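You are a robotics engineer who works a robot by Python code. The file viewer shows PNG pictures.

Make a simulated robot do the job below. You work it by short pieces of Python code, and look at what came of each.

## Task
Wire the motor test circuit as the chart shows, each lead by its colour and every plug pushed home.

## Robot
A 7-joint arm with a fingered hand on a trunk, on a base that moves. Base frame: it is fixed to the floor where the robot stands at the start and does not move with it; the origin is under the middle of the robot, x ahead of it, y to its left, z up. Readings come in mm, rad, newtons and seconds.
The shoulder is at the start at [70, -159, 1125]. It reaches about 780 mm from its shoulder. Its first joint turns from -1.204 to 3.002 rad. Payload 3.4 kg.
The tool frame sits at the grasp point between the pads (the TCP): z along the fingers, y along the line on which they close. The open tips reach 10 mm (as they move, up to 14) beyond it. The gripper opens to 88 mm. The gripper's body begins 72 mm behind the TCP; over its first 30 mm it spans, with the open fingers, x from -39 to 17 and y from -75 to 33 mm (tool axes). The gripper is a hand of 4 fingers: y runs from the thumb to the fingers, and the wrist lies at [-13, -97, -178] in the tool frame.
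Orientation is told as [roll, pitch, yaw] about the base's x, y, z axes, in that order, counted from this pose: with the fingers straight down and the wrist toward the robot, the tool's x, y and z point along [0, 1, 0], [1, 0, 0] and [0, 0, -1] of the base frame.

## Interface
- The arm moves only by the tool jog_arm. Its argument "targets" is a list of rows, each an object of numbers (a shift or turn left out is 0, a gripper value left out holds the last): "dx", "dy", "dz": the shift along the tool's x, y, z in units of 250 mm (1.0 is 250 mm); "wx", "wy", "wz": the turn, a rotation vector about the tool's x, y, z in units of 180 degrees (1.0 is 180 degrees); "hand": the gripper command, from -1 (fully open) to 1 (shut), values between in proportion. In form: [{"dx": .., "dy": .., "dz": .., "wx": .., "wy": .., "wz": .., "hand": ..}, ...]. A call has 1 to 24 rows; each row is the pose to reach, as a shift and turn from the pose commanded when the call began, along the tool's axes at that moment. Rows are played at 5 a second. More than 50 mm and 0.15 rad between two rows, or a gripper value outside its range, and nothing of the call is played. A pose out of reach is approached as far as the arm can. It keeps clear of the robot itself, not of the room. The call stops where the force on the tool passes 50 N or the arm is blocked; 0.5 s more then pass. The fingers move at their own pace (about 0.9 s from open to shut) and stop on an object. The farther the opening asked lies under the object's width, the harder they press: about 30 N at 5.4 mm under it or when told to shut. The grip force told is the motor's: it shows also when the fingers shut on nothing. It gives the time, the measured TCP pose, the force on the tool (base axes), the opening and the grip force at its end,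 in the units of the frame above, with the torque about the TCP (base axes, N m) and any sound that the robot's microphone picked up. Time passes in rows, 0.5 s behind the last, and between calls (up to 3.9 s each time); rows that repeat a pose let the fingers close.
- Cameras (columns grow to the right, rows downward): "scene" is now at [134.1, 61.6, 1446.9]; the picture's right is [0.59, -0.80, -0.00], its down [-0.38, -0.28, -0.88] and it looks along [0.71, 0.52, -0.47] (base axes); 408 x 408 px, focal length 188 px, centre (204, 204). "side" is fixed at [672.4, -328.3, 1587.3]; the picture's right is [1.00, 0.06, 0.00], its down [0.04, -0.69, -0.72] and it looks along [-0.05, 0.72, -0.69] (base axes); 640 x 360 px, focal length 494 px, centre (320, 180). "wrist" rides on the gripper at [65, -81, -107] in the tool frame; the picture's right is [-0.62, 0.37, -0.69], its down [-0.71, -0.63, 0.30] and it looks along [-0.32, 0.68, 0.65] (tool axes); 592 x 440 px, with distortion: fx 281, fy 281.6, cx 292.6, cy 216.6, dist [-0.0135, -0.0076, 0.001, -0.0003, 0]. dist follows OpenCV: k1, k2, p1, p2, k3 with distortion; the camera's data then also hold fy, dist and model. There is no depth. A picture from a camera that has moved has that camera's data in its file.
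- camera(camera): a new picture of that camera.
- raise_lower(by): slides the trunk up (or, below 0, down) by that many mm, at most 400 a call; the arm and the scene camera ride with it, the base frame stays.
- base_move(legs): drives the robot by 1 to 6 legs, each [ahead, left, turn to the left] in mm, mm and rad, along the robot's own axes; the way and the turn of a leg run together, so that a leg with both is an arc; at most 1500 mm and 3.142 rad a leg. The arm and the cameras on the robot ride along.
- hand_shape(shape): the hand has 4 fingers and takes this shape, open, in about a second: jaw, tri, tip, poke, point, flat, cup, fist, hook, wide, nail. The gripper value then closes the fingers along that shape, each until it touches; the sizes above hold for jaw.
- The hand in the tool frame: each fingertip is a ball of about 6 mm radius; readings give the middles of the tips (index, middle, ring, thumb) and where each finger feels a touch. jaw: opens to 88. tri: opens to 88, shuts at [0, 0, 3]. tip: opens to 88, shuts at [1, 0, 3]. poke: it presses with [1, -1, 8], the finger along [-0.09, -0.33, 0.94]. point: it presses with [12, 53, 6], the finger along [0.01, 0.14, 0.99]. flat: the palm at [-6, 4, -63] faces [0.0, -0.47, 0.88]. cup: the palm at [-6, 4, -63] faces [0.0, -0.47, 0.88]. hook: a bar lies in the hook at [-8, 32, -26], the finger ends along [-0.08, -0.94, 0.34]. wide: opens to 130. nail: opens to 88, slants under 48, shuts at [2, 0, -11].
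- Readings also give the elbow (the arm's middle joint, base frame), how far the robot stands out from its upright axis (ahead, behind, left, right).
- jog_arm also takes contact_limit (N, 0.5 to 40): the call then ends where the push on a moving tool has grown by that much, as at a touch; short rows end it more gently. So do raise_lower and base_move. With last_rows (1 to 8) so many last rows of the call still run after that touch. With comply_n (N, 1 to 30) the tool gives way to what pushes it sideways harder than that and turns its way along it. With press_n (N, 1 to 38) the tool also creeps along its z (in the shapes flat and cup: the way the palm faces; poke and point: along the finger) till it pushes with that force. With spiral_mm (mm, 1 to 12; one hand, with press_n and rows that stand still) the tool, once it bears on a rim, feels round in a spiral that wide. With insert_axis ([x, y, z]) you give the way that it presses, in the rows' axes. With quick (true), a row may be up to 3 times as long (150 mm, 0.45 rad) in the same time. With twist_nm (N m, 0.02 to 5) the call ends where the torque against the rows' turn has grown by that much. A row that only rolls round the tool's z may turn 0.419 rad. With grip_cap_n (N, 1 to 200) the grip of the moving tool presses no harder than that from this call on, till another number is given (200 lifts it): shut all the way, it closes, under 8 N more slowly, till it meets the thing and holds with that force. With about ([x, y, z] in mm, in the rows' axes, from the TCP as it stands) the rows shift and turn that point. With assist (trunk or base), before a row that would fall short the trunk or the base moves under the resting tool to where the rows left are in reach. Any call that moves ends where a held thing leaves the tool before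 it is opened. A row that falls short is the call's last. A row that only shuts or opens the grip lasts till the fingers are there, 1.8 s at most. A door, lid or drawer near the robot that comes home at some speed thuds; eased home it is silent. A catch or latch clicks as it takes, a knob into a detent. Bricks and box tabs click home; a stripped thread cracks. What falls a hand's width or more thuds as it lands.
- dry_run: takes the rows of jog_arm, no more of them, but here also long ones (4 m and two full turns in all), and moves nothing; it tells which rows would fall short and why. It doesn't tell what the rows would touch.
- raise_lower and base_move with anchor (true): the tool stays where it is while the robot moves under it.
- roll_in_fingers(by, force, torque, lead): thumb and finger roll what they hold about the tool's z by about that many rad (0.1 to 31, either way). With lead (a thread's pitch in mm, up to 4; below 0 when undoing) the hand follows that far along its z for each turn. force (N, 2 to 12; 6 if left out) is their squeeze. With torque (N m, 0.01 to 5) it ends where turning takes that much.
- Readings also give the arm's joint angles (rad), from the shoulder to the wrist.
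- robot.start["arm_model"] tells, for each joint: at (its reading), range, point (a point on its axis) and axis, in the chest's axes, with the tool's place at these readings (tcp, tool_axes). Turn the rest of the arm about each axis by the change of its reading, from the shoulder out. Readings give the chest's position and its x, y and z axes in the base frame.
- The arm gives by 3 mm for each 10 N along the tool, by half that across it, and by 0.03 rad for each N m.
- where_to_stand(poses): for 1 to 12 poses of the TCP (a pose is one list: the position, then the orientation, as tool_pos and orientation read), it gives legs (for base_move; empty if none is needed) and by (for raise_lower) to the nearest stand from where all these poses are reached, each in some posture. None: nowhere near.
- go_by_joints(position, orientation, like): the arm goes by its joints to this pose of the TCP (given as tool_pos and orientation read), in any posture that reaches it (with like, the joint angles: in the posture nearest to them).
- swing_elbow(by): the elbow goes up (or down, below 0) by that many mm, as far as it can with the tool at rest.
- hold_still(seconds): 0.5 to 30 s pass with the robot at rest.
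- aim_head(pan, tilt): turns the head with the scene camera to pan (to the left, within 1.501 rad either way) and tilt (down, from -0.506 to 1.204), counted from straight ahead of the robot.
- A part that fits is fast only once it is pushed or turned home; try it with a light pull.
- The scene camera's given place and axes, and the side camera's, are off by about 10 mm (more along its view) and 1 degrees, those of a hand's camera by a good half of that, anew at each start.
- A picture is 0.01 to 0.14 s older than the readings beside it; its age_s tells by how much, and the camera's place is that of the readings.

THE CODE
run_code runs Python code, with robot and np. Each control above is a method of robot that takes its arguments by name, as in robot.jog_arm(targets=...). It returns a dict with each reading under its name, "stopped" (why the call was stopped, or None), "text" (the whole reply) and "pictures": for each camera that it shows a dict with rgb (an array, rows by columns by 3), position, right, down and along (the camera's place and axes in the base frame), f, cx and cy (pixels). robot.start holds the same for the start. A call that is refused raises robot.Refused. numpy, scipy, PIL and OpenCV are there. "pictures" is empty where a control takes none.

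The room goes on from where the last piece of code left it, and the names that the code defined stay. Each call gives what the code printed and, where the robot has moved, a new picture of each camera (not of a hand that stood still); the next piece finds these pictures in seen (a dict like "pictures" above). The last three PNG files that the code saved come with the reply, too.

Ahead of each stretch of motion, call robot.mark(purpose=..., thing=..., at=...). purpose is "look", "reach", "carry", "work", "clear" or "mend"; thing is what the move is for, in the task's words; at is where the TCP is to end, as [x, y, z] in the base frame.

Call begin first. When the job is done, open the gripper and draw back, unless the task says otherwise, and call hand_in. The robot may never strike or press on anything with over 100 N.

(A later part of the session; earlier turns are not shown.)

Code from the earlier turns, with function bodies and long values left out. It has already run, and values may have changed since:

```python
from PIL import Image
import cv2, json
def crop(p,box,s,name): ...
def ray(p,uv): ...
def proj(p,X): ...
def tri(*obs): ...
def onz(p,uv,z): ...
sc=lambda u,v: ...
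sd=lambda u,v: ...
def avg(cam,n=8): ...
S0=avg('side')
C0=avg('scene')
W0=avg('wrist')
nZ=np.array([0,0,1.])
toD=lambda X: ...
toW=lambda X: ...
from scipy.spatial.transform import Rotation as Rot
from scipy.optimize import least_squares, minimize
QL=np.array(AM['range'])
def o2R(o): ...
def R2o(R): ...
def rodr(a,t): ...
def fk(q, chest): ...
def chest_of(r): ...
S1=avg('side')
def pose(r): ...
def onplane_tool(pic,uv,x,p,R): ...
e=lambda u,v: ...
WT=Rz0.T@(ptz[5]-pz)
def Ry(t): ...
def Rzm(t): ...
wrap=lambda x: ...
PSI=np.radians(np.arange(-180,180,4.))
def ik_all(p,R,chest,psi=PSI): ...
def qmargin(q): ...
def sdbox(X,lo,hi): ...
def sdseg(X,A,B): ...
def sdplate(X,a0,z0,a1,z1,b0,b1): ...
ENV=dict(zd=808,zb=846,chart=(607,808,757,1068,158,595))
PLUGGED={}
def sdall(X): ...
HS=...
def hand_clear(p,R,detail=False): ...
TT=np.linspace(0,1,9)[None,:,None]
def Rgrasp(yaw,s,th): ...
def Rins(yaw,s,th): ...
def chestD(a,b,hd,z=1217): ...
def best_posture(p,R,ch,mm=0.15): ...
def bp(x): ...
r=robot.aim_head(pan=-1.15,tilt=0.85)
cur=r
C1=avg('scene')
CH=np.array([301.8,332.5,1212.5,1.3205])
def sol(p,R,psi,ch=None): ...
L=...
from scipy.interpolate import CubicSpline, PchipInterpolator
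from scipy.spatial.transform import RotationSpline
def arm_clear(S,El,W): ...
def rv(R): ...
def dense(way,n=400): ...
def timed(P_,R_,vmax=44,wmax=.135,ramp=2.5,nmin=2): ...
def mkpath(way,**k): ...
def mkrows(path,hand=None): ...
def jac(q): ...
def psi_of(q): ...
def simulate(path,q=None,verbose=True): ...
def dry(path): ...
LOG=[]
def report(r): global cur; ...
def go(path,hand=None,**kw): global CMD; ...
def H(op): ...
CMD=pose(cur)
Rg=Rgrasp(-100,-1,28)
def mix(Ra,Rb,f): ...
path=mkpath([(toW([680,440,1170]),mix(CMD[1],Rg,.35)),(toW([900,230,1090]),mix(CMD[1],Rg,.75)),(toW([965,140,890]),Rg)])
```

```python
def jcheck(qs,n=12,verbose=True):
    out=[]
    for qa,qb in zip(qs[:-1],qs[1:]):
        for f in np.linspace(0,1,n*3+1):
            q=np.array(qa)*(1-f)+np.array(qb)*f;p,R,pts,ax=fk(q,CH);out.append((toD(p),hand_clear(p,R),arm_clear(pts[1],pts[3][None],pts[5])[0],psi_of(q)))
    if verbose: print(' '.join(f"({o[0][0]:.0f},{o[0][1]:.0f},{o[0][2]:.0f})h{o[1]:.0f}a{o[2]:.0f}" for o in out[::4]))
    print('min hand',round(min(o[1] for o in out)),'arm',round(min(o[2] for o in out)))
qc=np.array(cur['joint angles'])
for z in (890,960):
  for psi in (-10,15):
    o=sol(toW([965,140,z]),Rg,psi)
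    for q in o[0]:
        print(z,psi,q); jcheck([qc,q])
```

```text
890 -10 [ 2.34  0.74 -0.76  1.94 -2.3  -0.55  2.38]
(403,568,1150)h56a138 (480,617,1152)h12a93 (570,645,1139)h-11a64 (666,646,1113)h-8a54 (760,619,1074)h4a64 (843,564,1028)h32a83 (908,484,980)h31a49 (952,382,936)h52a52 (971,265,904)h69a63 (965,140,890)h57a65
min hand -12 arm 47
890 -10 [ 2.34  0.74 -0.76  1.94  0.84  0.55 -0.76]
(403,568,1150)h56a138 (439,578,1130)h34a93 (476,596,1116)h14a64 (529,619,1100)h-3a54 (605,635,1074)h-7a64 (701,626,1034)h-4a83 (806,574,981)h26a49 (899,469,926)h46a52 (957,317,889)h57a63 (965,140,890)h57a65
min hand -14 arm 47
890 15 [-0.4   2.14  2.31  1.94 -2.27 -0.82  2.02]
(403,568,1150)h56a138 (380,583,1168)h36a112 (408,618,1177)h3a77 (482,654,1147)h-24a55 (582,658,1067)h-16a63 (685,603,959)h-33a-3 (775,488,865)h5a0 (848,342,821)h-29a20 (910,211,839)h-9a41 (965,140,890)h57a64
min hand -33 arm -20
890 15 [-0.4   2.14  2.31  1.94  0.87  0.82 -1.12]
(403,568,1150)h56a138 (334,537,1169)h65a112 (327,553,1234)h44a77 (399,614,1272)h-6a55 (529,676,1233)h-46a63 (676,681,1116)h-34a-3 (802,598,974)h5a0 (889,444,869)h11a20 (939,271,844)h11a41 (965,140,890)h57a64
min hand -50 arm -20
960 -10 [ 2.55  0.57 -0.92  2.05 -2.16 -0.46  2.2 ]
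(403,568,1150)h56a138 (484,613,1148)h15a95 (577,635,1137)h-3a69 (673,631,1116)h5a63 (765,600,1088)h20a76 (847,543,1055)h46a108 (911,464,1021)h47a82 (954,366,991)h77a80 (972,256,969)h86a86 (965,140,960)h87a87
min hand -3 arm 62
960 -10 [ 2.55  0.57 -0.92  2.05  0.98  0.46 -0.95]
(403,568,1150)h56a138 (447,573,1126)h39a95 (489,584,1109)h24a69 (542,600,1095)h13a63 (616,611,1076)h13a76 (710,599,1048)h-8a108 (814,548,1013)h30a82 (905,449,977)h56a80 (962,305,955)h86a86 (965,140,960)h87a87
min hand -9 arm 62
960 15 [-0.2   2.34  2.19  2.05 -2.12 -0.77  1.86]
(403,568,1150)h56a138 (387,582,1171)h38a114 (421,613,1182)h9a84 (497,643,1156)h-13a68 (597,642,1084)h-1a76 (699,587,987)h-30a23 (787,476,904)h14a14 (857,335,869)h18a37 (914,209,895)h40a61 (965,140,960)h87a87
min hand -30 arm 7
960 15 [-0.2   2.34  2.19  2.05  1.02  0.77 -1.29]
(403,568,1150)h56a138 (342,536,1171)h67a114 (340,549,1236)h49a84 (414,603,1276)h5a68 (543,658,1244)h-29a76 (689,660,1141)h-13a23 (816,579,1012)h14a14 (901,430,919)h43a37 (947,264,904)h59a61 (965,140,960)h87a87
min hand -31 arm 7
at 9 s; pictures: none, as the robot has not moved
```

```python
def fromW(w,R): return (toW(w)-R@WT,R)
R_=CMD[1]
way=[fromW([560,540,1340],mix(R_,Rg,.35)),fromW([780,500,1290],mix(R_,Rg,.7)),fromW([905,350,1180],mix(R_,Rg,.95)),(toW([968,142,900]),Rg)]
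path=mkpath(way,vmax=47)
o=simulate(path); dry(path)
```

```text
0 [ 413.  568. 1150.] [ 2.86  0.01  1.23  2.14 -1.11 -1.    1.89] psi16 h56 a136 e0 (-128, 128)
3 [ 529.  575. 1155.] [ 2.83  0.2   0.98  2.17 -1.13 -1.09  1.75] psi23 h45 a104 e0 (-128, 128)
6 [ 665.  574. 1155.] [ 2.79  0.35  0.69  2.07 -1.2  -1.2   1.59] psi30 h37 a70 e0 (-128, 128)
9 [ 791.  527. 1137.] [ 2.8   0.51  0.39  2.02 -1.34 -1.24  1.49] psi35 h52 a84 e0 (-128, 128)
12 [ 896.  447. 1103.] [ 2.82  0.65  0.08  1.95 -1.49 -1.25  1.45] psi37 h101 a128 e0 (-128, 124)
15 [ 970.  343. 1055.] [ 2.87  0.78 -0.25  1.91 -1.67 -1.17  1.46] psi36 h122 a149 e0 (-128, 116)
18 [990. 231. 984.] [ 2.93  0.88 -0.62  1.93 -1.9  -1.01  1.62] psi30 h110 a119 e0 (-104, 108)
21 [971. 148. 906.] [ 2.9   1.02 -0.88  1.95 -2.23 -0.89  1.89] psi22 h74 a72 e0 (-84, 92)
22 [968. 142. 900.] [ 2.9   1.03 -0.89  1.95 -2.26 -0.89  1.92] psi22 h67 a68 e0 (-80, 92)
rows 23 min hand 36 min arm 68 qm 0.04
dry: every row is in reach
at 9 s; pictures: scene, wrist, side
```

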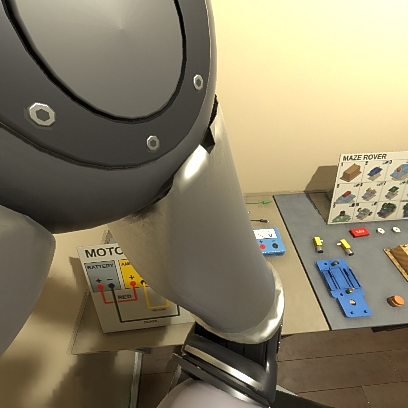

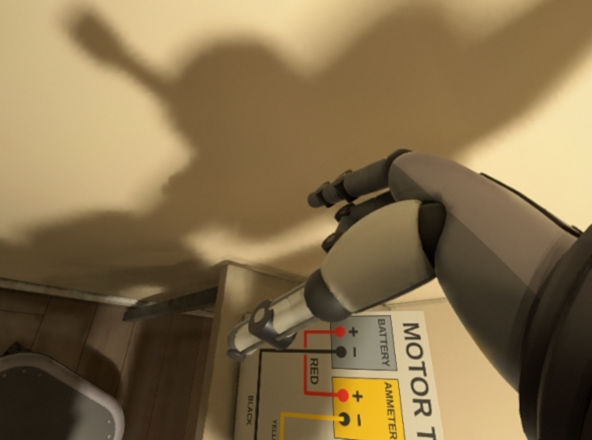

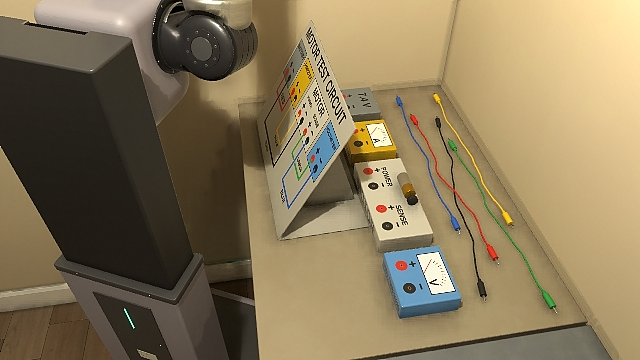

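```python
robot.mark(purpose='reach',thing='blue lead, right plug',at=[round(x) for x in toW([973,128,817])])
way=[fromW([560,525,1345],mix(R_,Rg,.35)),fromW([780,485,1295],mix(R_,Rg,.7)),(toW([985,270,1015]),mix(R_,Rg,.97))]
path=mkpath(way,vmax=46)
o=simulate(path,verbose=False); print(o[-1],min(x[2] for x in o))
n=len(path); r=go(path,hand=np.linspace(-1,H(32),n))
SN={}
def snap(name,n=4,cams=('wrist','side','scene')):
    SN[name]={c:avg(c,n) for c in cams}; SN[name]['r']={k:v for k,v in cur.items() if k!='pictures'}; SN[name]['cmd']=CMD; return SN[name]
s=snap('a1'); crop(s['wrist'],(0,0,592,440),2,'a.png')
```

```text
(array([ 2.94,  0.87, -0.47,  1.93, -1.81, -1.14,  1.55]), np.float64(35.401103949270244), np.float64(116.38218228412984), np.float64(131.5681108205598), np.float64(0.0002441865092775513), (-116, 112)) 52.360371788084876
stopped None | tcpD [ 985.77  270.91 1015.1 ] | err [0.77 0.91 0.1 ] [-0.07  0.02  0.13] | F [-1.29 -0.18 -0.2 ] M [0.02, 0.04, 0.01] | open 33.7 0.0 | q [ 2.81  0.7  -0.5   1.93 -1.7  -0.96  1.59] psi 22 trunk 1212
    fingertips: [[-0.2, 22.2, 3.5], [-7.5, -2.6, -39.9], [-21.2, -6.5, -45.6], [0.3, -23.0, 1.6]]
    joints allow a turn about the tool's z of: [2.443, -0.698]
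at 14 s; pictures: scene, wrist, side, a.png
```

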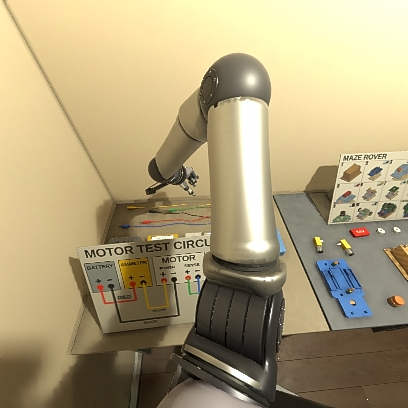

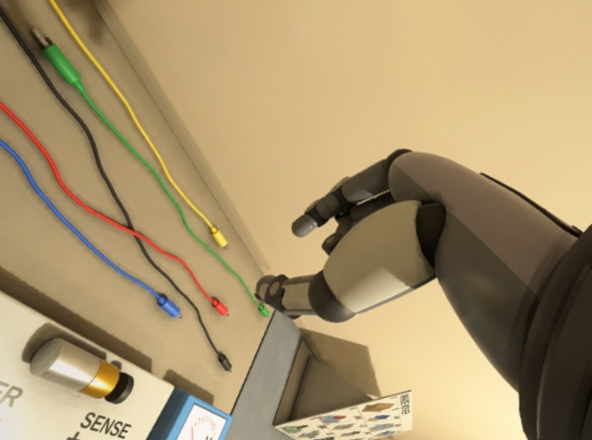

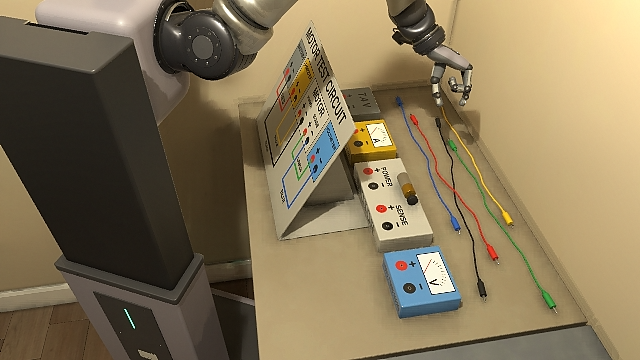

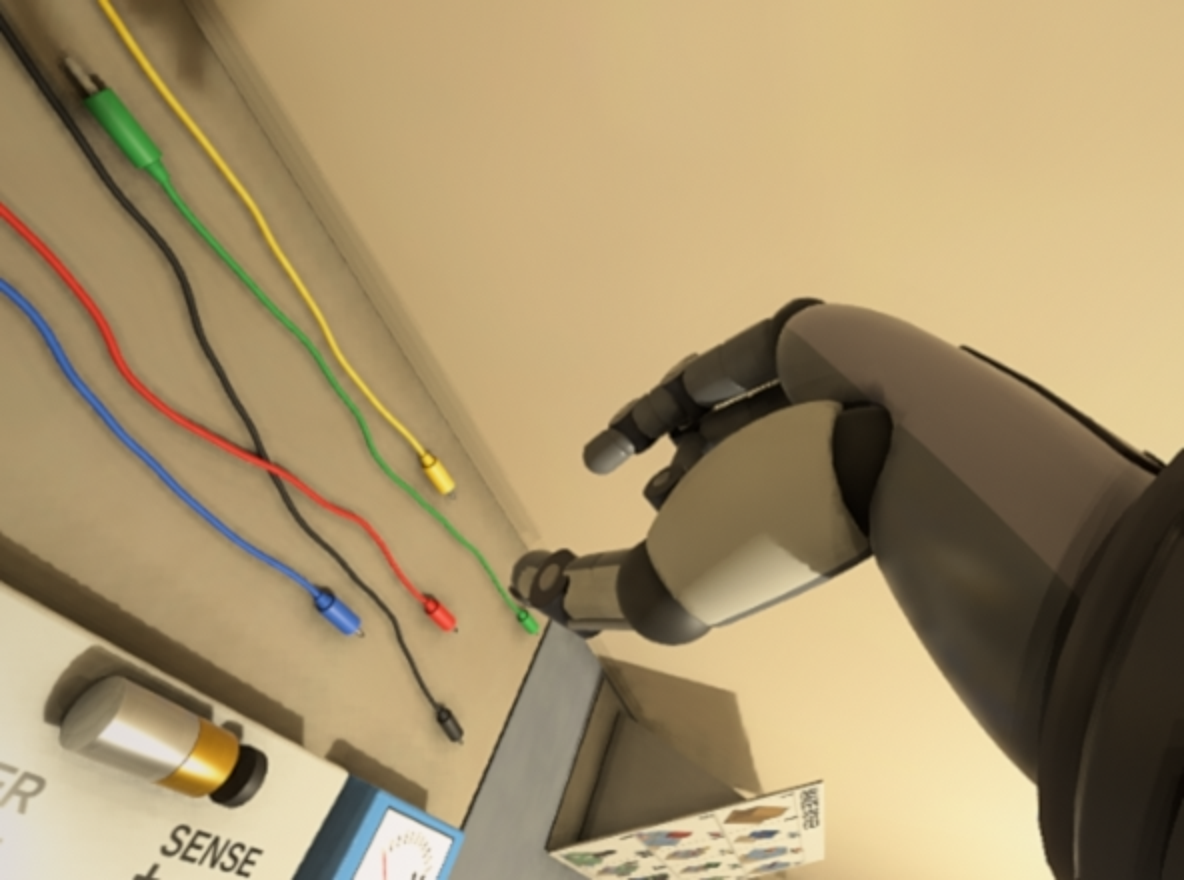

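```python
from PIL import ImageDraw
def montage(items,name,hw=16,s=8,cols=5,gamma=.75):
    T=(2*hw)*s; rows=(len(items)+cols-1)//cols; M=Image.new('RGB',(cols*(T+4),rows*(T+4)),'white')
    for i,(lab,pic,uv) in enumerate(items):
        u,v=uv; A=np.array([[1/s,0,u-hw+.5/s],[0,1/s,v-hw+.5/s]])
        im=cv2.warpAffine(pic['rgb'],A,(T,T),flags=cv2.INTER_CUBIC|cv2.WARP_INVERSE_MAP)
        im=Image.fromarray((255*(im/255.)**gamma).astype(np.uint8)); d=ImageDraw.Draw(im)
        c=T//2
        for a,b in((4,14),(-14,-4)): d.line([c+a,c,c+b,c],fill=(255,0,255)); d.line([c,c+a,c,c+b],fill=(255,0,255))
        d.text((3,3),lab,fill=(0,255,255)); M.paste(im,((i%cols)*(T+4),(i//cols)*(T+4)))
    M.save(name)
w2=lambda u,v:(u/2-.5,v/2-.5)
sd=lambda u,v:(240+u/3.5-.5,10+v/3.5-.5)
Wa=SN['a1']['wrist']; Sa=SN['a1']['side']; Ca=SN['a1']['scene']
OB={}
OB['Wa']={'greenL':w2(124,127),'blueR':w2(340,614),'redR':w2(441,614),'blackR':w2(450,726),'greenR':w2(528,623),'yelR':w2(440,478),'deskBR':w2(553,621),'moBR':w2(348,773),'voBL':w2(379,791),'voBR':w2(463,833),'idx':w2(606,453),'thumb':w2(535,573),'cross':w2(266,464),'disc':w2(243,777)}
OB['S0']={'greenL':sd(740,469),'blueR':sd(755,751),'redR':sd(886,852),'blackR':sd(848,982),'greenR':sd(1083,1020),'yelR':sd(937,732),'deskBR':sd(1213,1093),'moBR':sd(672,784),'voBL':sd(695,826),'voBR':sd(772,1010),'cross':sd(750,634),'disc':sd(603,665),'V+':sd(564,894),'V-':sd(592,973),'S-':sd(516,755),'S+':sd(494,694),'chTR':sd(406,415),'chTL':sd(250,37),'chBR':sd(137,803),'chBL':sd(58,385)}
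montage([(k,Wa,v) for k,v in OB['Wa'].items()],'a.png')
montage([(k,S0,v) for k,v in OB['S0'].items()],'b.png')
crop(Sa,(410,50,490,120),12,'c.png')
p,R=pose(cur); ft=np.array(cur['fingertips']); print((proj(Sa,ft@R.T+p)+.5-[410,50])*12)
```

```text
[[651.64 667.1 ]
 [534.38 411.49]
 [539.19 384.01]
 [384.87 661.94]]
at 14 s; pictures: a.png, b.png, c.png
```

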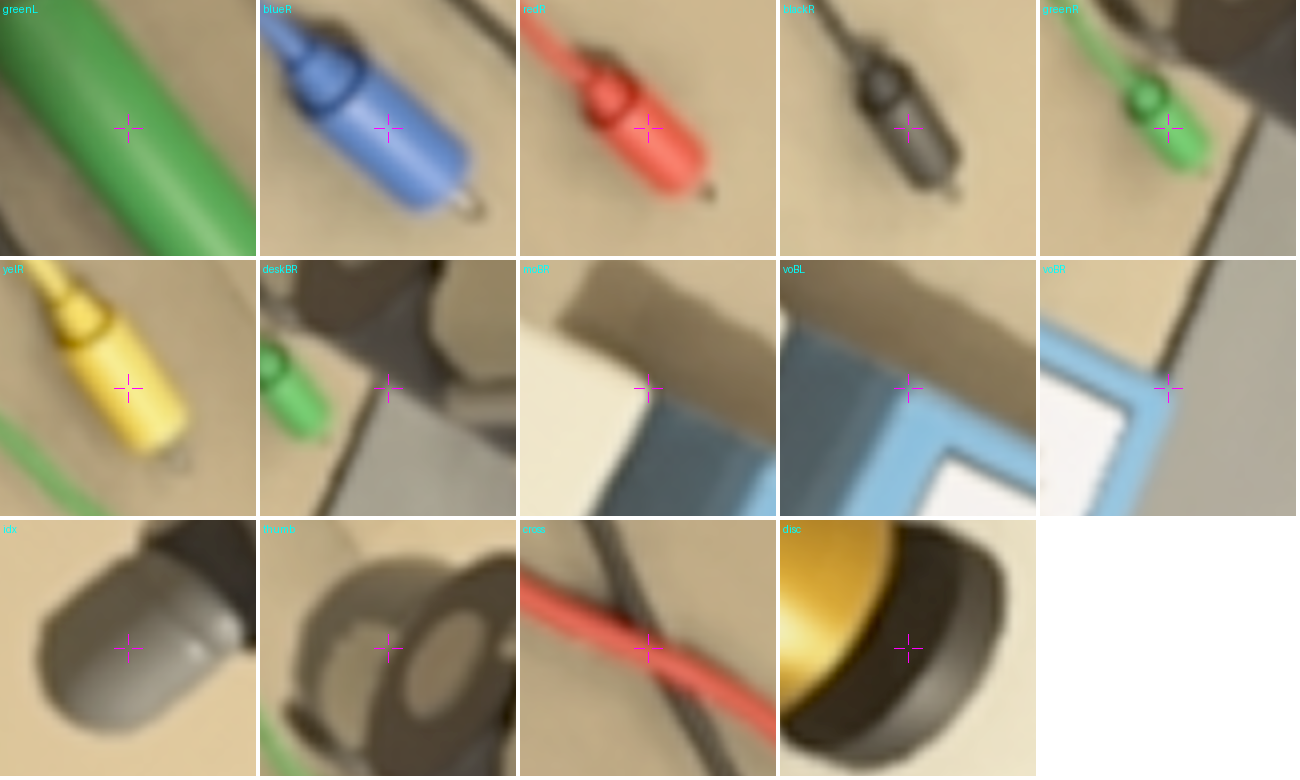

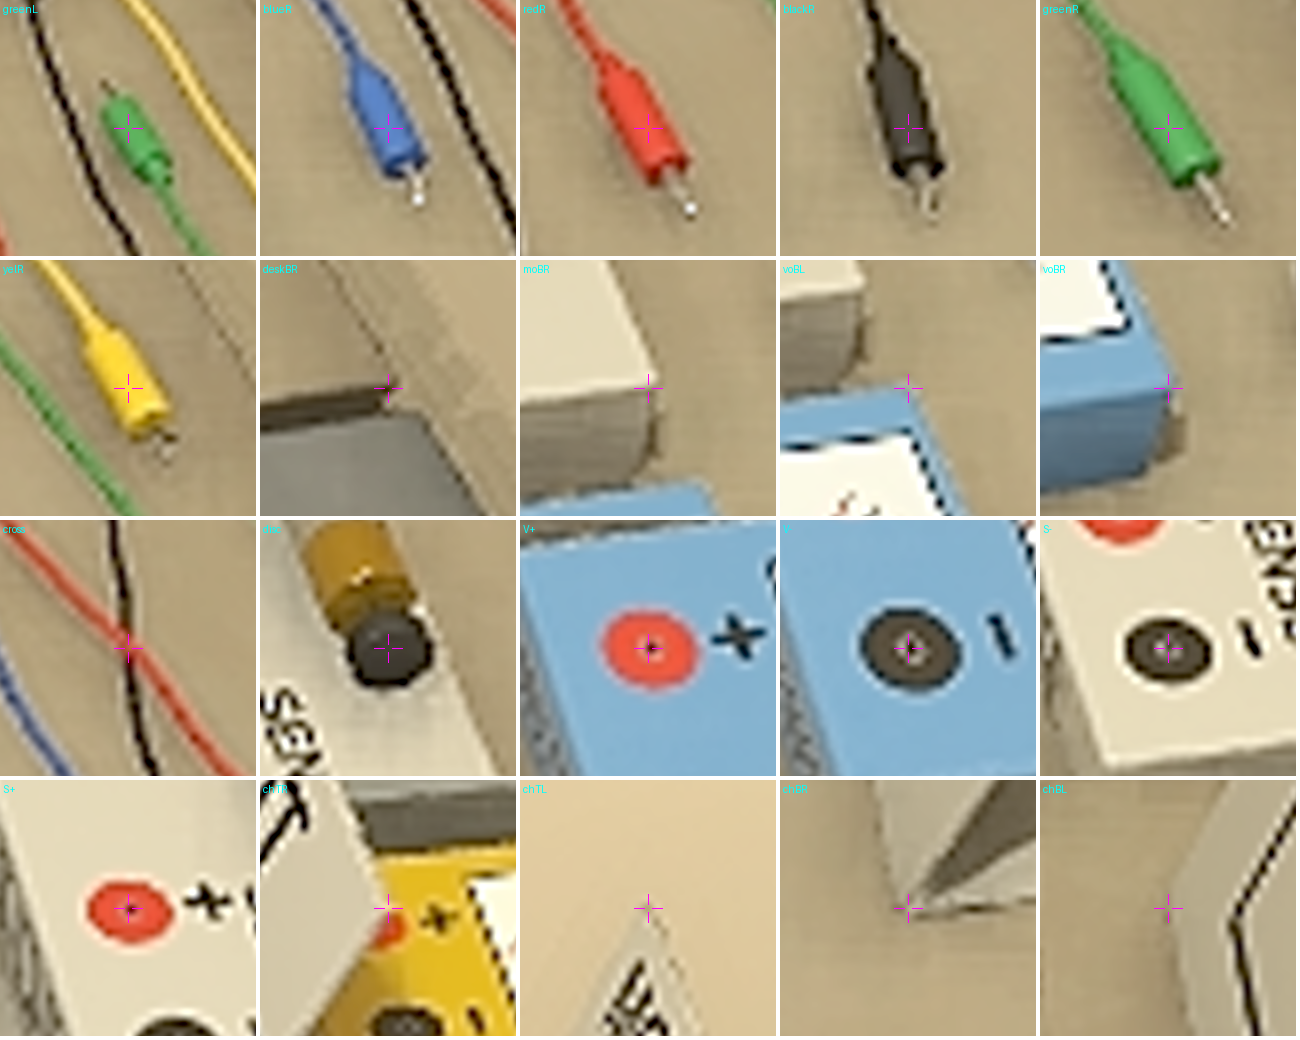

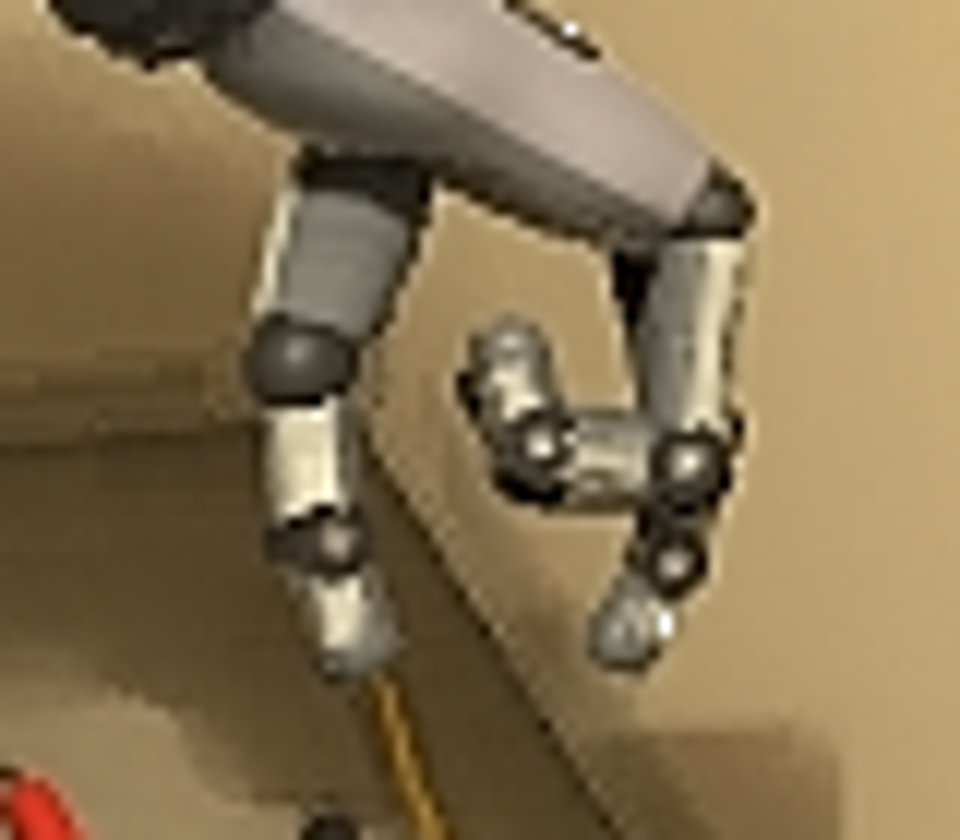

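```python
sc=lambda u,v:(110+u/6-.5,185+v/6-.5)
def adj(d,k,dx,dy,s=8): d[k]=(d[k][0]+dx/s,d[k][1]+dy/s)
adj(OB['Wa'],'idx',-20,15); adj(OB['Wa'],'thumb',-5,8); adj(OB['Wa'],'cross',2,3); adj(OB['Wa'],'voBR',8,0); adj(OB['Wa'],'moBR',3,0); adj(OB['Wa'],'blueR',-4,0); del OB['Wa']['deskBR'],OB['Wa']['disc']
adj(OB['S0'],'blueR',0,-2);adj(OB['S0'],'redR',-3,-2);adj(OB['S0'],'blackR',0,-4);adj(OB['S0'],'greenR',-2,-3);adj(OB['S0'],'moBR',5,-3);adj(OB['S0'],'voBR',5,0);adj(OB['S0'],'V-',3,1);adj(OB['S0'],'V+',2,1);adj(OB['S0'],'S-',0,2);adj(OB['S0'],'S+',1,3);adj(OB['S0'],'chBR',0,6);adj(OB['S0'],'deskBR',3,-5)
OB['C0']={'V+':sc(903,433),'V-':sc(975,449),'S+':sc(711,381),'S-':sc(772,398),'chTR':sc(720,182),'chTL':sc(174,88),'chBR':sc(643,645),'chBL':sc(108,472),'greenR':sc(1045,302),'blackR':sc(990,364),'redR':sc(900,306),'blueR':sc(795,314),'yelR':sc(822,245),'deskBR':sc(1106,293)}
c4=lambda u,v:(60+u/4-.5,100+v/4-.5)
OB['C1']={'V+':c4(810,587),'V-':c4(860,582),'greenR':c4(823,409),'blackR':c4(816,483),'deskBR':c4(851,382),'chTL':c4(66,587)}
wq=lambda u,v:(u/2.5-.5,v/2.5-.5)
OB['W0']={'V+':wq(695,193),'V-':wq(736,237),'S-':wq(607,98),'chBR':wq(420,239),'greenR':wq(790,169),'redR':wq(705,104),'yelR':wq(666,14),'deskBR':wq(818,192),'idx':(200+442/4-.5,130+260/4-.5)}
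OB['Sa']={'idx':(410+627/12-.5,50+632/12-.5),'thumb':(410+355/12-.5,50+640/12-.5),'ring':(410+510/12-.5,50+352/12-.5)}
OB['S1']={'idx':(785/7-.5,110+730/7-.5),'thumb':(300/7-.5,110+712/7-.5),'ring':(375/7-.5,110+637/7-.5)}
PIC={'Wa':(Wa,'wrist',SN['a1']['r']),'S0':(S0,'side',None),'C0':(C0,'scene',None),'C1':(C1,'scene',None),'W0':(W0,'wrist',robot.start),'Sa':(Sa,'side',SN['a1']['r']),
 'S1':(S1,'side',{'tool_pos':[294.7,132.5,1061.1],'orientation':[0.001,-0.001,0],'fingertips':[[1.1,48.7,2.0],[-7.7,-3.3,-35.3],[-21.4,-5.9,-43.5],[0.3,-49.5,1.4]]})}
CAL={'wrist':np.zeros(6),'side':np.zeros(6),'scene':np.zeros(6)}
def corr(pic,cam,c=None):
    c=CAL[cam] if c is None else c
    A=np.stack([pic['right'],pic['down'],pic['along']],1); U,_,V=np.linalg.svd(A); A=U@V
    B=A@Rot.from_rotvec(np.radians(c[3:6])).as_matrix(); q=dict(pic); q['position']=pic['position']+A@c[:3]; q['right'],q['down'],q['along']=B.T; return q
FI={'idx':0,'mid':1,'ring':2,'thumb':3}
PTS={}; EXTRA=[]
def BA(verbose=True):
    names=sorted({k for o in OB.values() for k in o if k not in FI})
    X0=[]
    for k in names:
        if k in PTS: X0.append(PTS[k]); continue
        ob=[(corr(PIC[n][0],PIC[n][1]),o[k]) for n,o in OB.items() if k in o]
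        X0.append(tri(*ob)[0] if len(ob)>1 else onz(*ob[0],830))
    pn=list(OB)
    x0=np.r_[CAL['wrist'],CAL['side'],CAL['scene'],808,846,np.ravel(X0),np.zeros(6*len(pn))]
    def res(x,det=False):
        cal={'wrist':x[:6],'side':x[6:12],'scene':x[12:18]};zd,zb=x[18:20];X=dict(zip(names,x[20:20+3*len(names)].reshape(-1,3)));dp=x[20+3*len(names):].reshape(-1,6);out=[];D={}
        for j,(n,o) in enumerate(OB.items()):
            pic,cam,rr=PIC[n];pc=corr(pic,cam,cal[cam]);ks=list(o)
            if cam!='side': pw=corr(pc,cam,dp[j])
            else: pw=pc
            for grp,cc in (([k for k in ks if k in FI],pc),([k for k in ks if k not in FI],pw)):
                if not grp: continue
                Y=[(pose(rr)[0]+pose(rr)[1]@rr['fingertips'][FI[k]]) if k in FI else X[k] for k in grp]
                e=np.atleast_2d(proj(cc,Y))-np.array([o[k] for k in grp]);sg=np.array([(2. if cam=='wrist' else .7) if k in FI else (1. if k[:2] in('ch','de','mo','vo') else .5) for k in grp])
                out.append((e/sg[:,None]).ravel());D.update({(n,k):v for k,v in zip(grp,e)})
            out.append(dp[j]/([.4]*3+[.07]*3 if cam=='wrist' else [1.5]*3+[.15]*3))
        out+= [cal['wrist']/[4,4,4,.5,.5,.5],cal['side']/[8,8,12,.8,.8,.8],cal['scene']/[8,8,12,.8,.8,.8]]
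        for k in names:
            if k[-1] in 'LR' and k[:3] in('blu','red','bla','gre','yel'): out.append([(X[k][2]-zd-7)/.7])
            if k in('deskBR','chBR','chBL'): out.append([(X[k][2]-zd)/2])
            if k[-1] in '+-': out.append([(X[k][2]-zb)/.5])
            if k[:2] in('mo','vo'): out.append([(X[k][2]-zb+1)/1.5])
        for f in EXTRA: out.append(f(X,zd,zb))
        return (D,X,cal,zd,zb) if det else np.concatenate(out)
    s=least_squares(res,x0,loss='soft_l1',f_scale=2); D,X,cal,zd,zb=res(s.x,True); CAL.update(cal); PTS.update(X)
    print('cost',round(s.cost,1),'zd',round(zd,1),'zb',round(zb,1),cal)
    print('big:',{k:v.round(1).tolist() for k,v in D.items() if np.abs(v).max()>1.3})
    if verbose: print({k:toD(v).round(1).tolist() for k,v in X.items()})
    return zd,zb
BA()
```

```text
cost 23.5 zd 801.3 zb 842.2 {'wrist': array([-1.07,  5.44, -4.84, -0.63, -0.25,  0.02]), 'side': array([-0.36,  1.12,  2.72, -0.17,  0.3 ,  0.15]), 'scene': array([-2.27,  0.55,  8.8 , -0.25,  0.74,  0.64])}
big: {('Wa', 'thumb'): [2.2, -0.2], ('S0', 'deskBR'): [-0.3, 1.4], ('W0', 'idx'): [-2.5, 2.2], ('W0', 'deskBR'): [0.1, -1.8], ('S1', 'idx'): [-1.9, -0.3]}
{'S+': [826.1, 168.6, 842.2], 'S-': [824.7, 120.7, 842.2], 'V+': [821.8, 23.2, 842.2], 'V-': [820.9, -26.9, 842.3], 'blackR': [963.0, -35.4, 808.2], 'blueR': [977.8, 127.3, 807.7], 'chBL': [609.4, 576.4, 801.3], 'chBR': [612.1, 159.0, 801.9], 'chTL': [759.4, 581.0, 1059.9], 'chTR': [758.4, 158.9, 1066.0], 'cross': [1014.5, 223.6, 802.2], 'deskBR': [1117.5, -131.2, 801.7], 'disc': [774.7, -66.9, 1117.0], 'greenL': [1069.1, 373.0, 808.5], 'greenR': [1072.0, -80.5, 808.5], 'moBR': [908.6, 87.5, 840.3], 'redR': [1020.4, 41.1, 808.0], 'voBL': [906.9, 55.1, 840.7], 'voBR': [904.2, -63.2, 840.9], 'yelR': [1090.1, 118.4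, 808.5]}
at 14 s; pictures: none, as the robot has not moved
```

```python
del OB['S0']['disc']; PTS.pop('disc')
ENV.update(zd=801,zb=842,chart=(610,801,760,1066,157,585))
cW=lambda p:corr(p,'wrist'); cS=lambda p:corr(p,'side'); cC=lambda p:corr(p,'scene')
for a,b in [(w2(247,781),sd(603,666)),(w2(88,714),sd(566,583))]:
    X,e=tri((cW(Wa),a),(cS(S0),b)); print(toD(X),e)
for k in('P+','P-','A-','A+','B+'): print(k,toD(onz(cS(S0),sd(*pts_[k]),842)) if 'pts_' in globals() else toD(onz(cS(S0),sd(*{'P+':(447,564),'P-':(465,616),'A-':(414,467),'A+':(403,424),'B+':(362,301)}[k]),842)))
# plug model: front face at 0, axis +pin
PM=dict(r=7.,L=30.,r2=4.3,L2=8.,rp=2.,Lp=16.)
def plug_outline(pic,F,ax):
    ax=ax/np.linalg.norm(ax);u=np.cross(ax,[.3,.2,.93]);u/=np.linalg.norm(u);v=np.cross(ax,u);t=np.linspace(0,2*np.pi,24,endpoint=False);c=np.cos(t)[:,None]*u+np.sin(t)[:,None]*v
    out=[]
    for a,b,r_ in((0,-PM['L'],PM['r']),(-PM['L'],-PM['L']-PM['L2'],PM['r2']),(0,PM['Lp'],PM['rp'])):
        q=proj(pic,np.r_[F+ax*a+c*r_,F+ax*b+c*r_]); out.append(cv2.convexHull(q.astype(np.float32))[:,0])
    return out
def view(pic,uv,hw,s,polys=(),marks=(),gamma=.75):
    u,v=uv;T=int(2*hw*s);A=np.array([[1/s,0,u-hw+.5/s],[0,1/s,v-hw+.5/s]])
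    im=cv2.warpAffine(pic['rgb'],A,(T,T),flags=cv2.INTER_CUBIC|cv2.WARP_INVERSE_MAP);im=Image.fromarray((255*(im/255.)**gamma).astype(np.uint8));d=ImageDraw.Draw(im)
    f=lambda q:tuple((np.array(q)-[u-hw,v-hw])*s-.5)
    for pl in polys: d.line([f(q) for q in pl]+[f(pl[0])],fill=(0,255,255))
    for m in marks:
        x,y=f(m); d.line([x-5,y,x+5,y],fill=(255,0,255)); d.line([x,y-5,x,y+5],fill=(255,0,255))
    d.text((3,3),f"c=({u:.1f},{v:.1f}) s={s}",fill=(255,255,255))
    return im
def sheet(ims,name,cols=3):
    w=max(i.width for i in ims);h=max(i.height for i in ims);M=Image.new('RGB',(min(cols,len(ims))*(w+4),((len(ims)+cols-1)//cols)*(h+4)),'white')
    for i,im in enumerate(ims): M.paste(im,((i%cols)*(w+4),(i//cols)*(h+4)))
    M.save(name)
hd=lambda y:toW([np.cos(np.radians(y)),np.sin(np.radians(y)),0])
ims=[]
for k,y in(('greenL',88),('blueR',-90)):
    F=PTS[k]+hd(y)*15
    for pic,hw,s_ in((cW(Wa),40,6),(cS(S0),20,12)):
        ims.append(view(pic,proj(pic,PTS[k]),hw,s_,plug_outline(pic,F,hd(y))))
sheet(ims,'a.png',2)
```

```text
[890.84 166.32 856.25] [0.69 0.69]
[892.87 242.71 851.92] [0.02 0.02]
P+ [828.79 284.   842.  ]
P- [827.24 236.28 842.  ]
A- [832.34 381.63 842.  ]
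A+ [836.54 428.51 842.  ]
B+ [842.93 580.36 842.  ]
at 14 s; pictures: a.png
```

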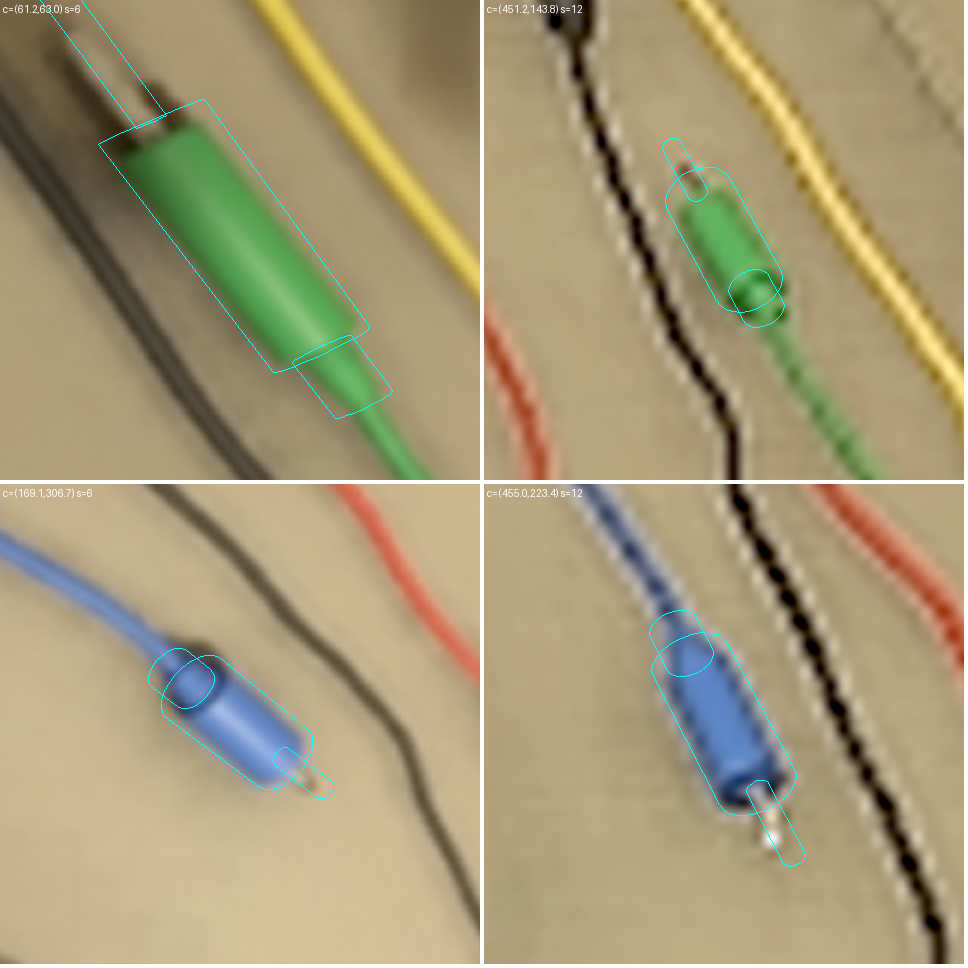

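```python
PM.update(r=6.,L=28.,r2=3.6,L2=8.,rp=2.,Lp=15.)
p,R=pose(cur)
Ac=R.T@np.stack([cW(Wa)['right'],cW(Wa)['down'],cW(Wa)['along']],1); Pc=R.T@(cW(Wa)['position']-p); print('cam in tool',Pc,Ac.T)
def circ(pic,X,r_):
    d=X-pic['position'];d/=np.linalg.norm(d);u=np.cross(d,[.3,.2,.93]);u/=np.linalg.norm(u);v=np.cross(d,u);t=np.linspace(0,2*np.pi,24,endpoint=False)
    return proj(pic,X+r_*(np.cos(t)[:,None]*u+np.sin(t)[:,None]*v))
ims=[]
for pic,(pp,RR),hw,s_ in((cS(Sa),(p,R),45,6),(cC(Ca),(p,R),30,9),(cC(C0),pose(robot.start),45,6),(cS(S0),pose(robot.start),45,6)):
    X=pp+RR@HS[18,:3]; ims.append(view(pic,proj(pic,X),hw,s_,[circ(pic,pp+RR@h[:3],h[3]) for h in HS[16:]],[proj(pic,pp+RR@Pc)]))
sheet(ims,'a.png',2)
```

```text
cam in tool [  62.45  -89.32 -107.69] [[-0.62  0.37 -0.69]
 [-0.71 -0.64  0.3 ]
 [-0.33  0.67  0.66]]
at 14 s; pictures: a.png
```

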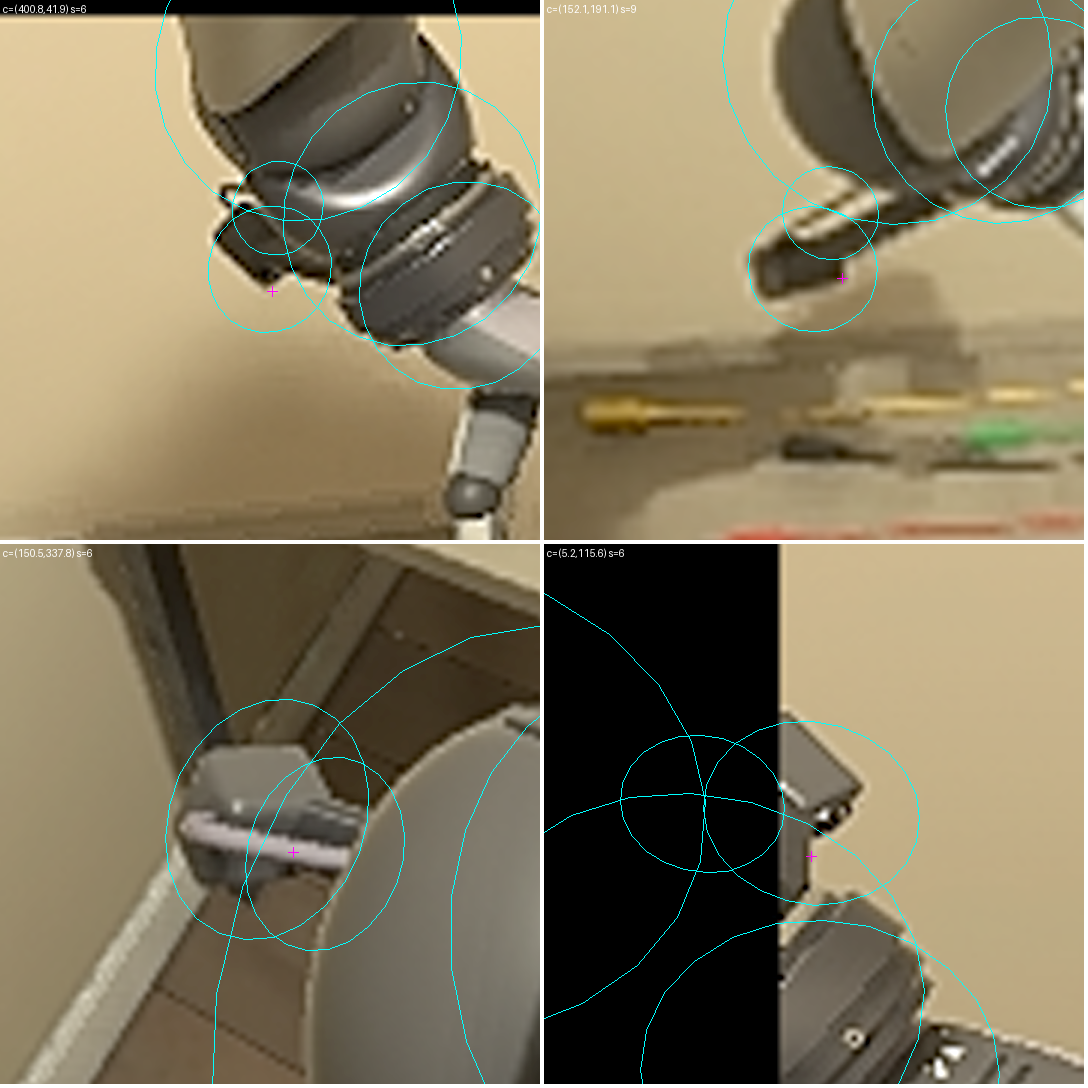

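```python
HS[18]=[70,-93,-120,18]; HS[19]=[42,-88,-132,13]; HS[20,3]=44; HS[17]=[-13,-62,-132,36]
def sdall(X):
    o={}
    o['chart']=sdplate(X,*ENV['chart'])-3
    o['strut']=sdplate(X,789,803,703,965,236,505)-3
    o['desk']=sdbox(X,[548,-1200,775],[1150,660,ENV['zd']])
    Y=X.copy();Y[...,0]-=0.022*X[...,1]
    o['boxes']=sdbox(Y,[795,-64,790],[908,610,ENV['zb']])
    d1=np.hypot(X[...,0]-892,X[...,2]-854)-12.5; d2=np.abs(X[...,1]-204)-40
    o['motor']=np.hypot(np.maximum(d1,0),np.maximum(d2,0))+np.minimum(np.maximum(d1,d2),0)
    o['wall']=np.minimum(1138+0.025*X[...,1]-X[...,0],662-X[...,1])
    o['maze']=sdbox(X,[930,-800,800],[1120,-310,1080])
    for k,s in PLUGGED.items(): o['plug'+k]=sdseg(X,[s[0],s[1],ENV['zb']],[s[0],s[1],ENV['zb']+42])-6
    return o
PIN=np.array([0.3,0,2.8])
def tcp_for(pinch,R): return pinch-R@PIN
Rg=Rgrasp(-98,-1,32)
G=PTS['blueR']-hd(-95)*4.5; G[2]=807.3
print(hand_clear(tcp_for(G,Rg),Rg,True))
path=mkpath([(toW([982,160,905]),mix(CMD[1],Rg,.85)),(tcp_for(G+[0,0,30],Rg),Rg)],vmax=40)
o=simulate(path,verbose=False); print(o[-1],min(x[2] for x in o))
r=go(path,hand=np.linspace(H(32),H(22),len(path)))
s=snap('a2'); crop(s['wrist'],(0,0,592,440),2,'a.png')
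```

```text
{'desk': (13, 8), 'boxes': (15, 18), 'motor': (8, 18)}
(array([ 2.52,  1.18, -0.62,  1.77, -2.33, -0.91,  1.95]), np.float64(18.762414437464482), np.float64(27.864185055306663), np.float64(55.251394431048865), np.float64(0.0010376731387705285), (-64, 76)) 27.864185055306663
stopped None | tcpD [975.99 130.41 840.4 ] | err [-2.38 -2.58  0.57] [-0.11  0.25 -0.02] | F [-0.03 -0.51 -0.5 ] M [0.0, -0.02, 0.0] | open 16.8 0.1 | q [ 2.33  1.04 -0.57  1.78 -2.29 -0.8   2.09] psi 7 trunk 1212
    fingertips: [[-0.5, 16.6, 3.8], [-7.5, -2.6, -39.9], [-20.6, -6.5, -46.2], [-0.5, -17.0, 2.8]]
    joints allow a turn about the tool's z of: [2.269, -2.793]
at 17 s; pictures: scene, wrist, side, a.png
```

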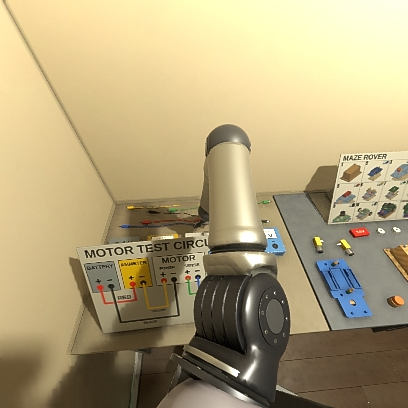

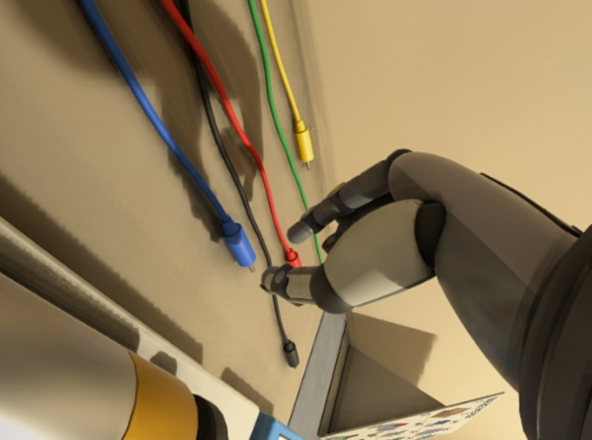

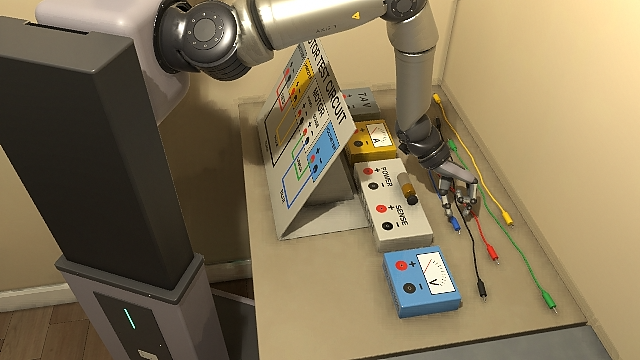

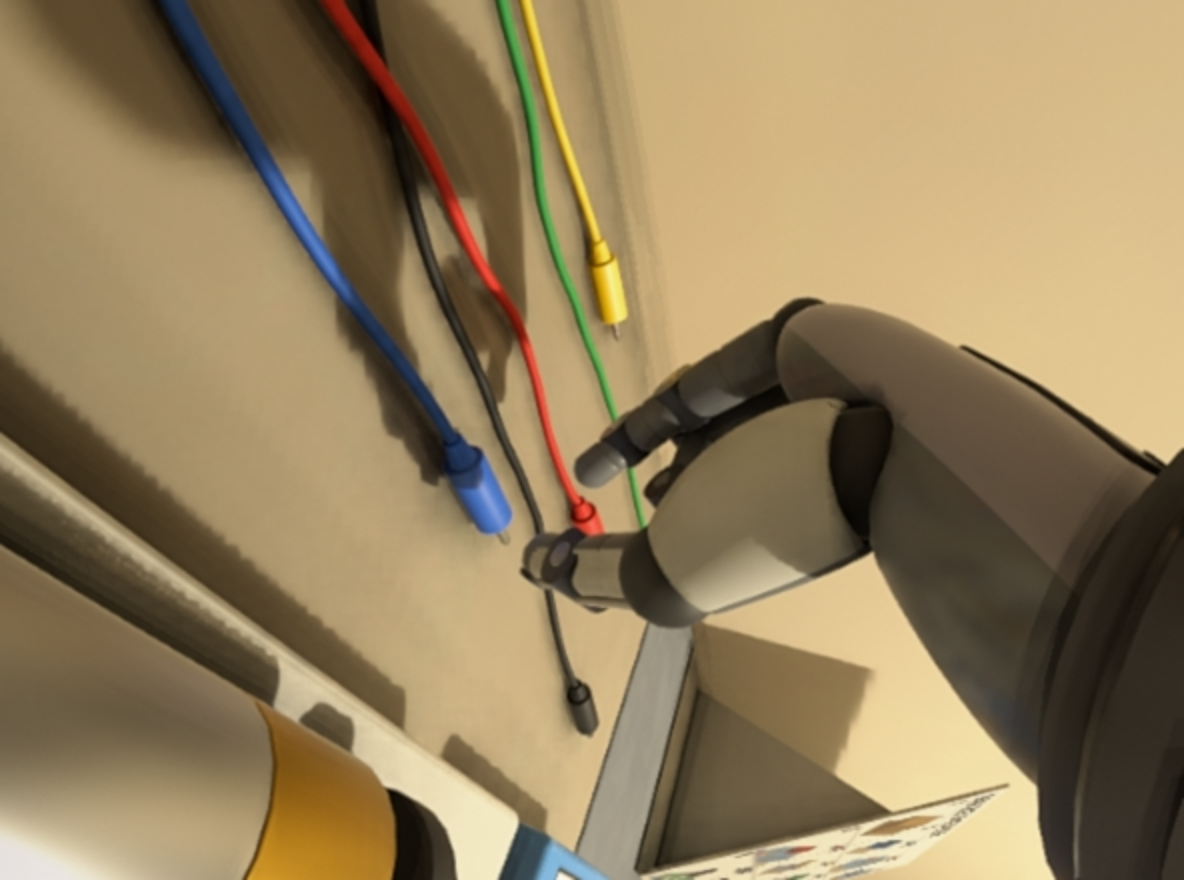

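```python
Wb=SN['a2']['wrist']; Sb=SN['a2']['side']
OB['Wb']={'blueR':w2(480,494),'yelR':w2(609,291),'blackR':w2(584,713),'voBL':w2(551,841),'moBR':w2(519,823),'idx':w2(593,471)}
PIC['Wb']=(Wb,'wrist',SN['a2']['r']); PIC['Sb']=(Sb,'side',SN['a2']['r'])
montage([(k,Wb,v) for k,v in OB['Wb'].items()],'b.png',hw=20,s=6,cols=6)
BA(False)
def tips(r=None):
    r=cur if r is None else r; p,R=pose(r); return np.array(r['fingertips'])@R.T+p
ims=[]
F=PTS['blueR']+hd(-95)*14
for pic,hw,s_ in((cW(Wb),60,5),(cS(Sb),25,12)):
    ims.append(view(pic,proj(pic,PTS['blueR']+[0,0,15]),hw,s_,plug_outline(pic,F,hd(-95))+[circ(pic,t,6) for t in tips()]))
sheet(ims,'a.png',2)
print(toD(PTS['blueR']),toD(tips()))
print('black lead',[toD(onz(cW(Wb),w2(*u),803)) for u in [(490,405),(520,470),(535,515)]])
```

```text
cost 29.4 zd 801.3 zb 841.9 {'wrist': array([-1.8 ,  6.57, -3.1 , -0.47, -0.24,  0.07]), 'side': array([ 0.33, -0.48,  2.5 , -0.27,  0.27,  0.08]), 'scene': array([-2.53,  1.1 ,  9.18, -0.21,  0.73,  0.56])}
big: {('Wa', 'idx'): [0.5, -1.8], ('Wa', 'thumb'): [3.4, -0.8], ('S0', 'deskBR'): [-0.3, 1.4], ('W0', 'idx'): [-1.4, 1.0], ('W0', 'deskBR'): [0.1, -1.8], ('S1', 'idx'): [-2.0, -0.3], ('Wb', 'idx'): [-2.5, 2.4]}
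[978.13 127.21 807.73] [[992.08 125.68 837.38]
 [975.64 145.48 878.18]
 [970.75 138.36 890.5 ]
 [958.88 130.89 838.36]]
black lead [array([1003.05,  139.04,  803.  ]), array([1002.64,  106.88,  803.  ]), array([999.5 ,  83.29, 803.  ])]
at 17 s; pictures: b.png, a.png
```

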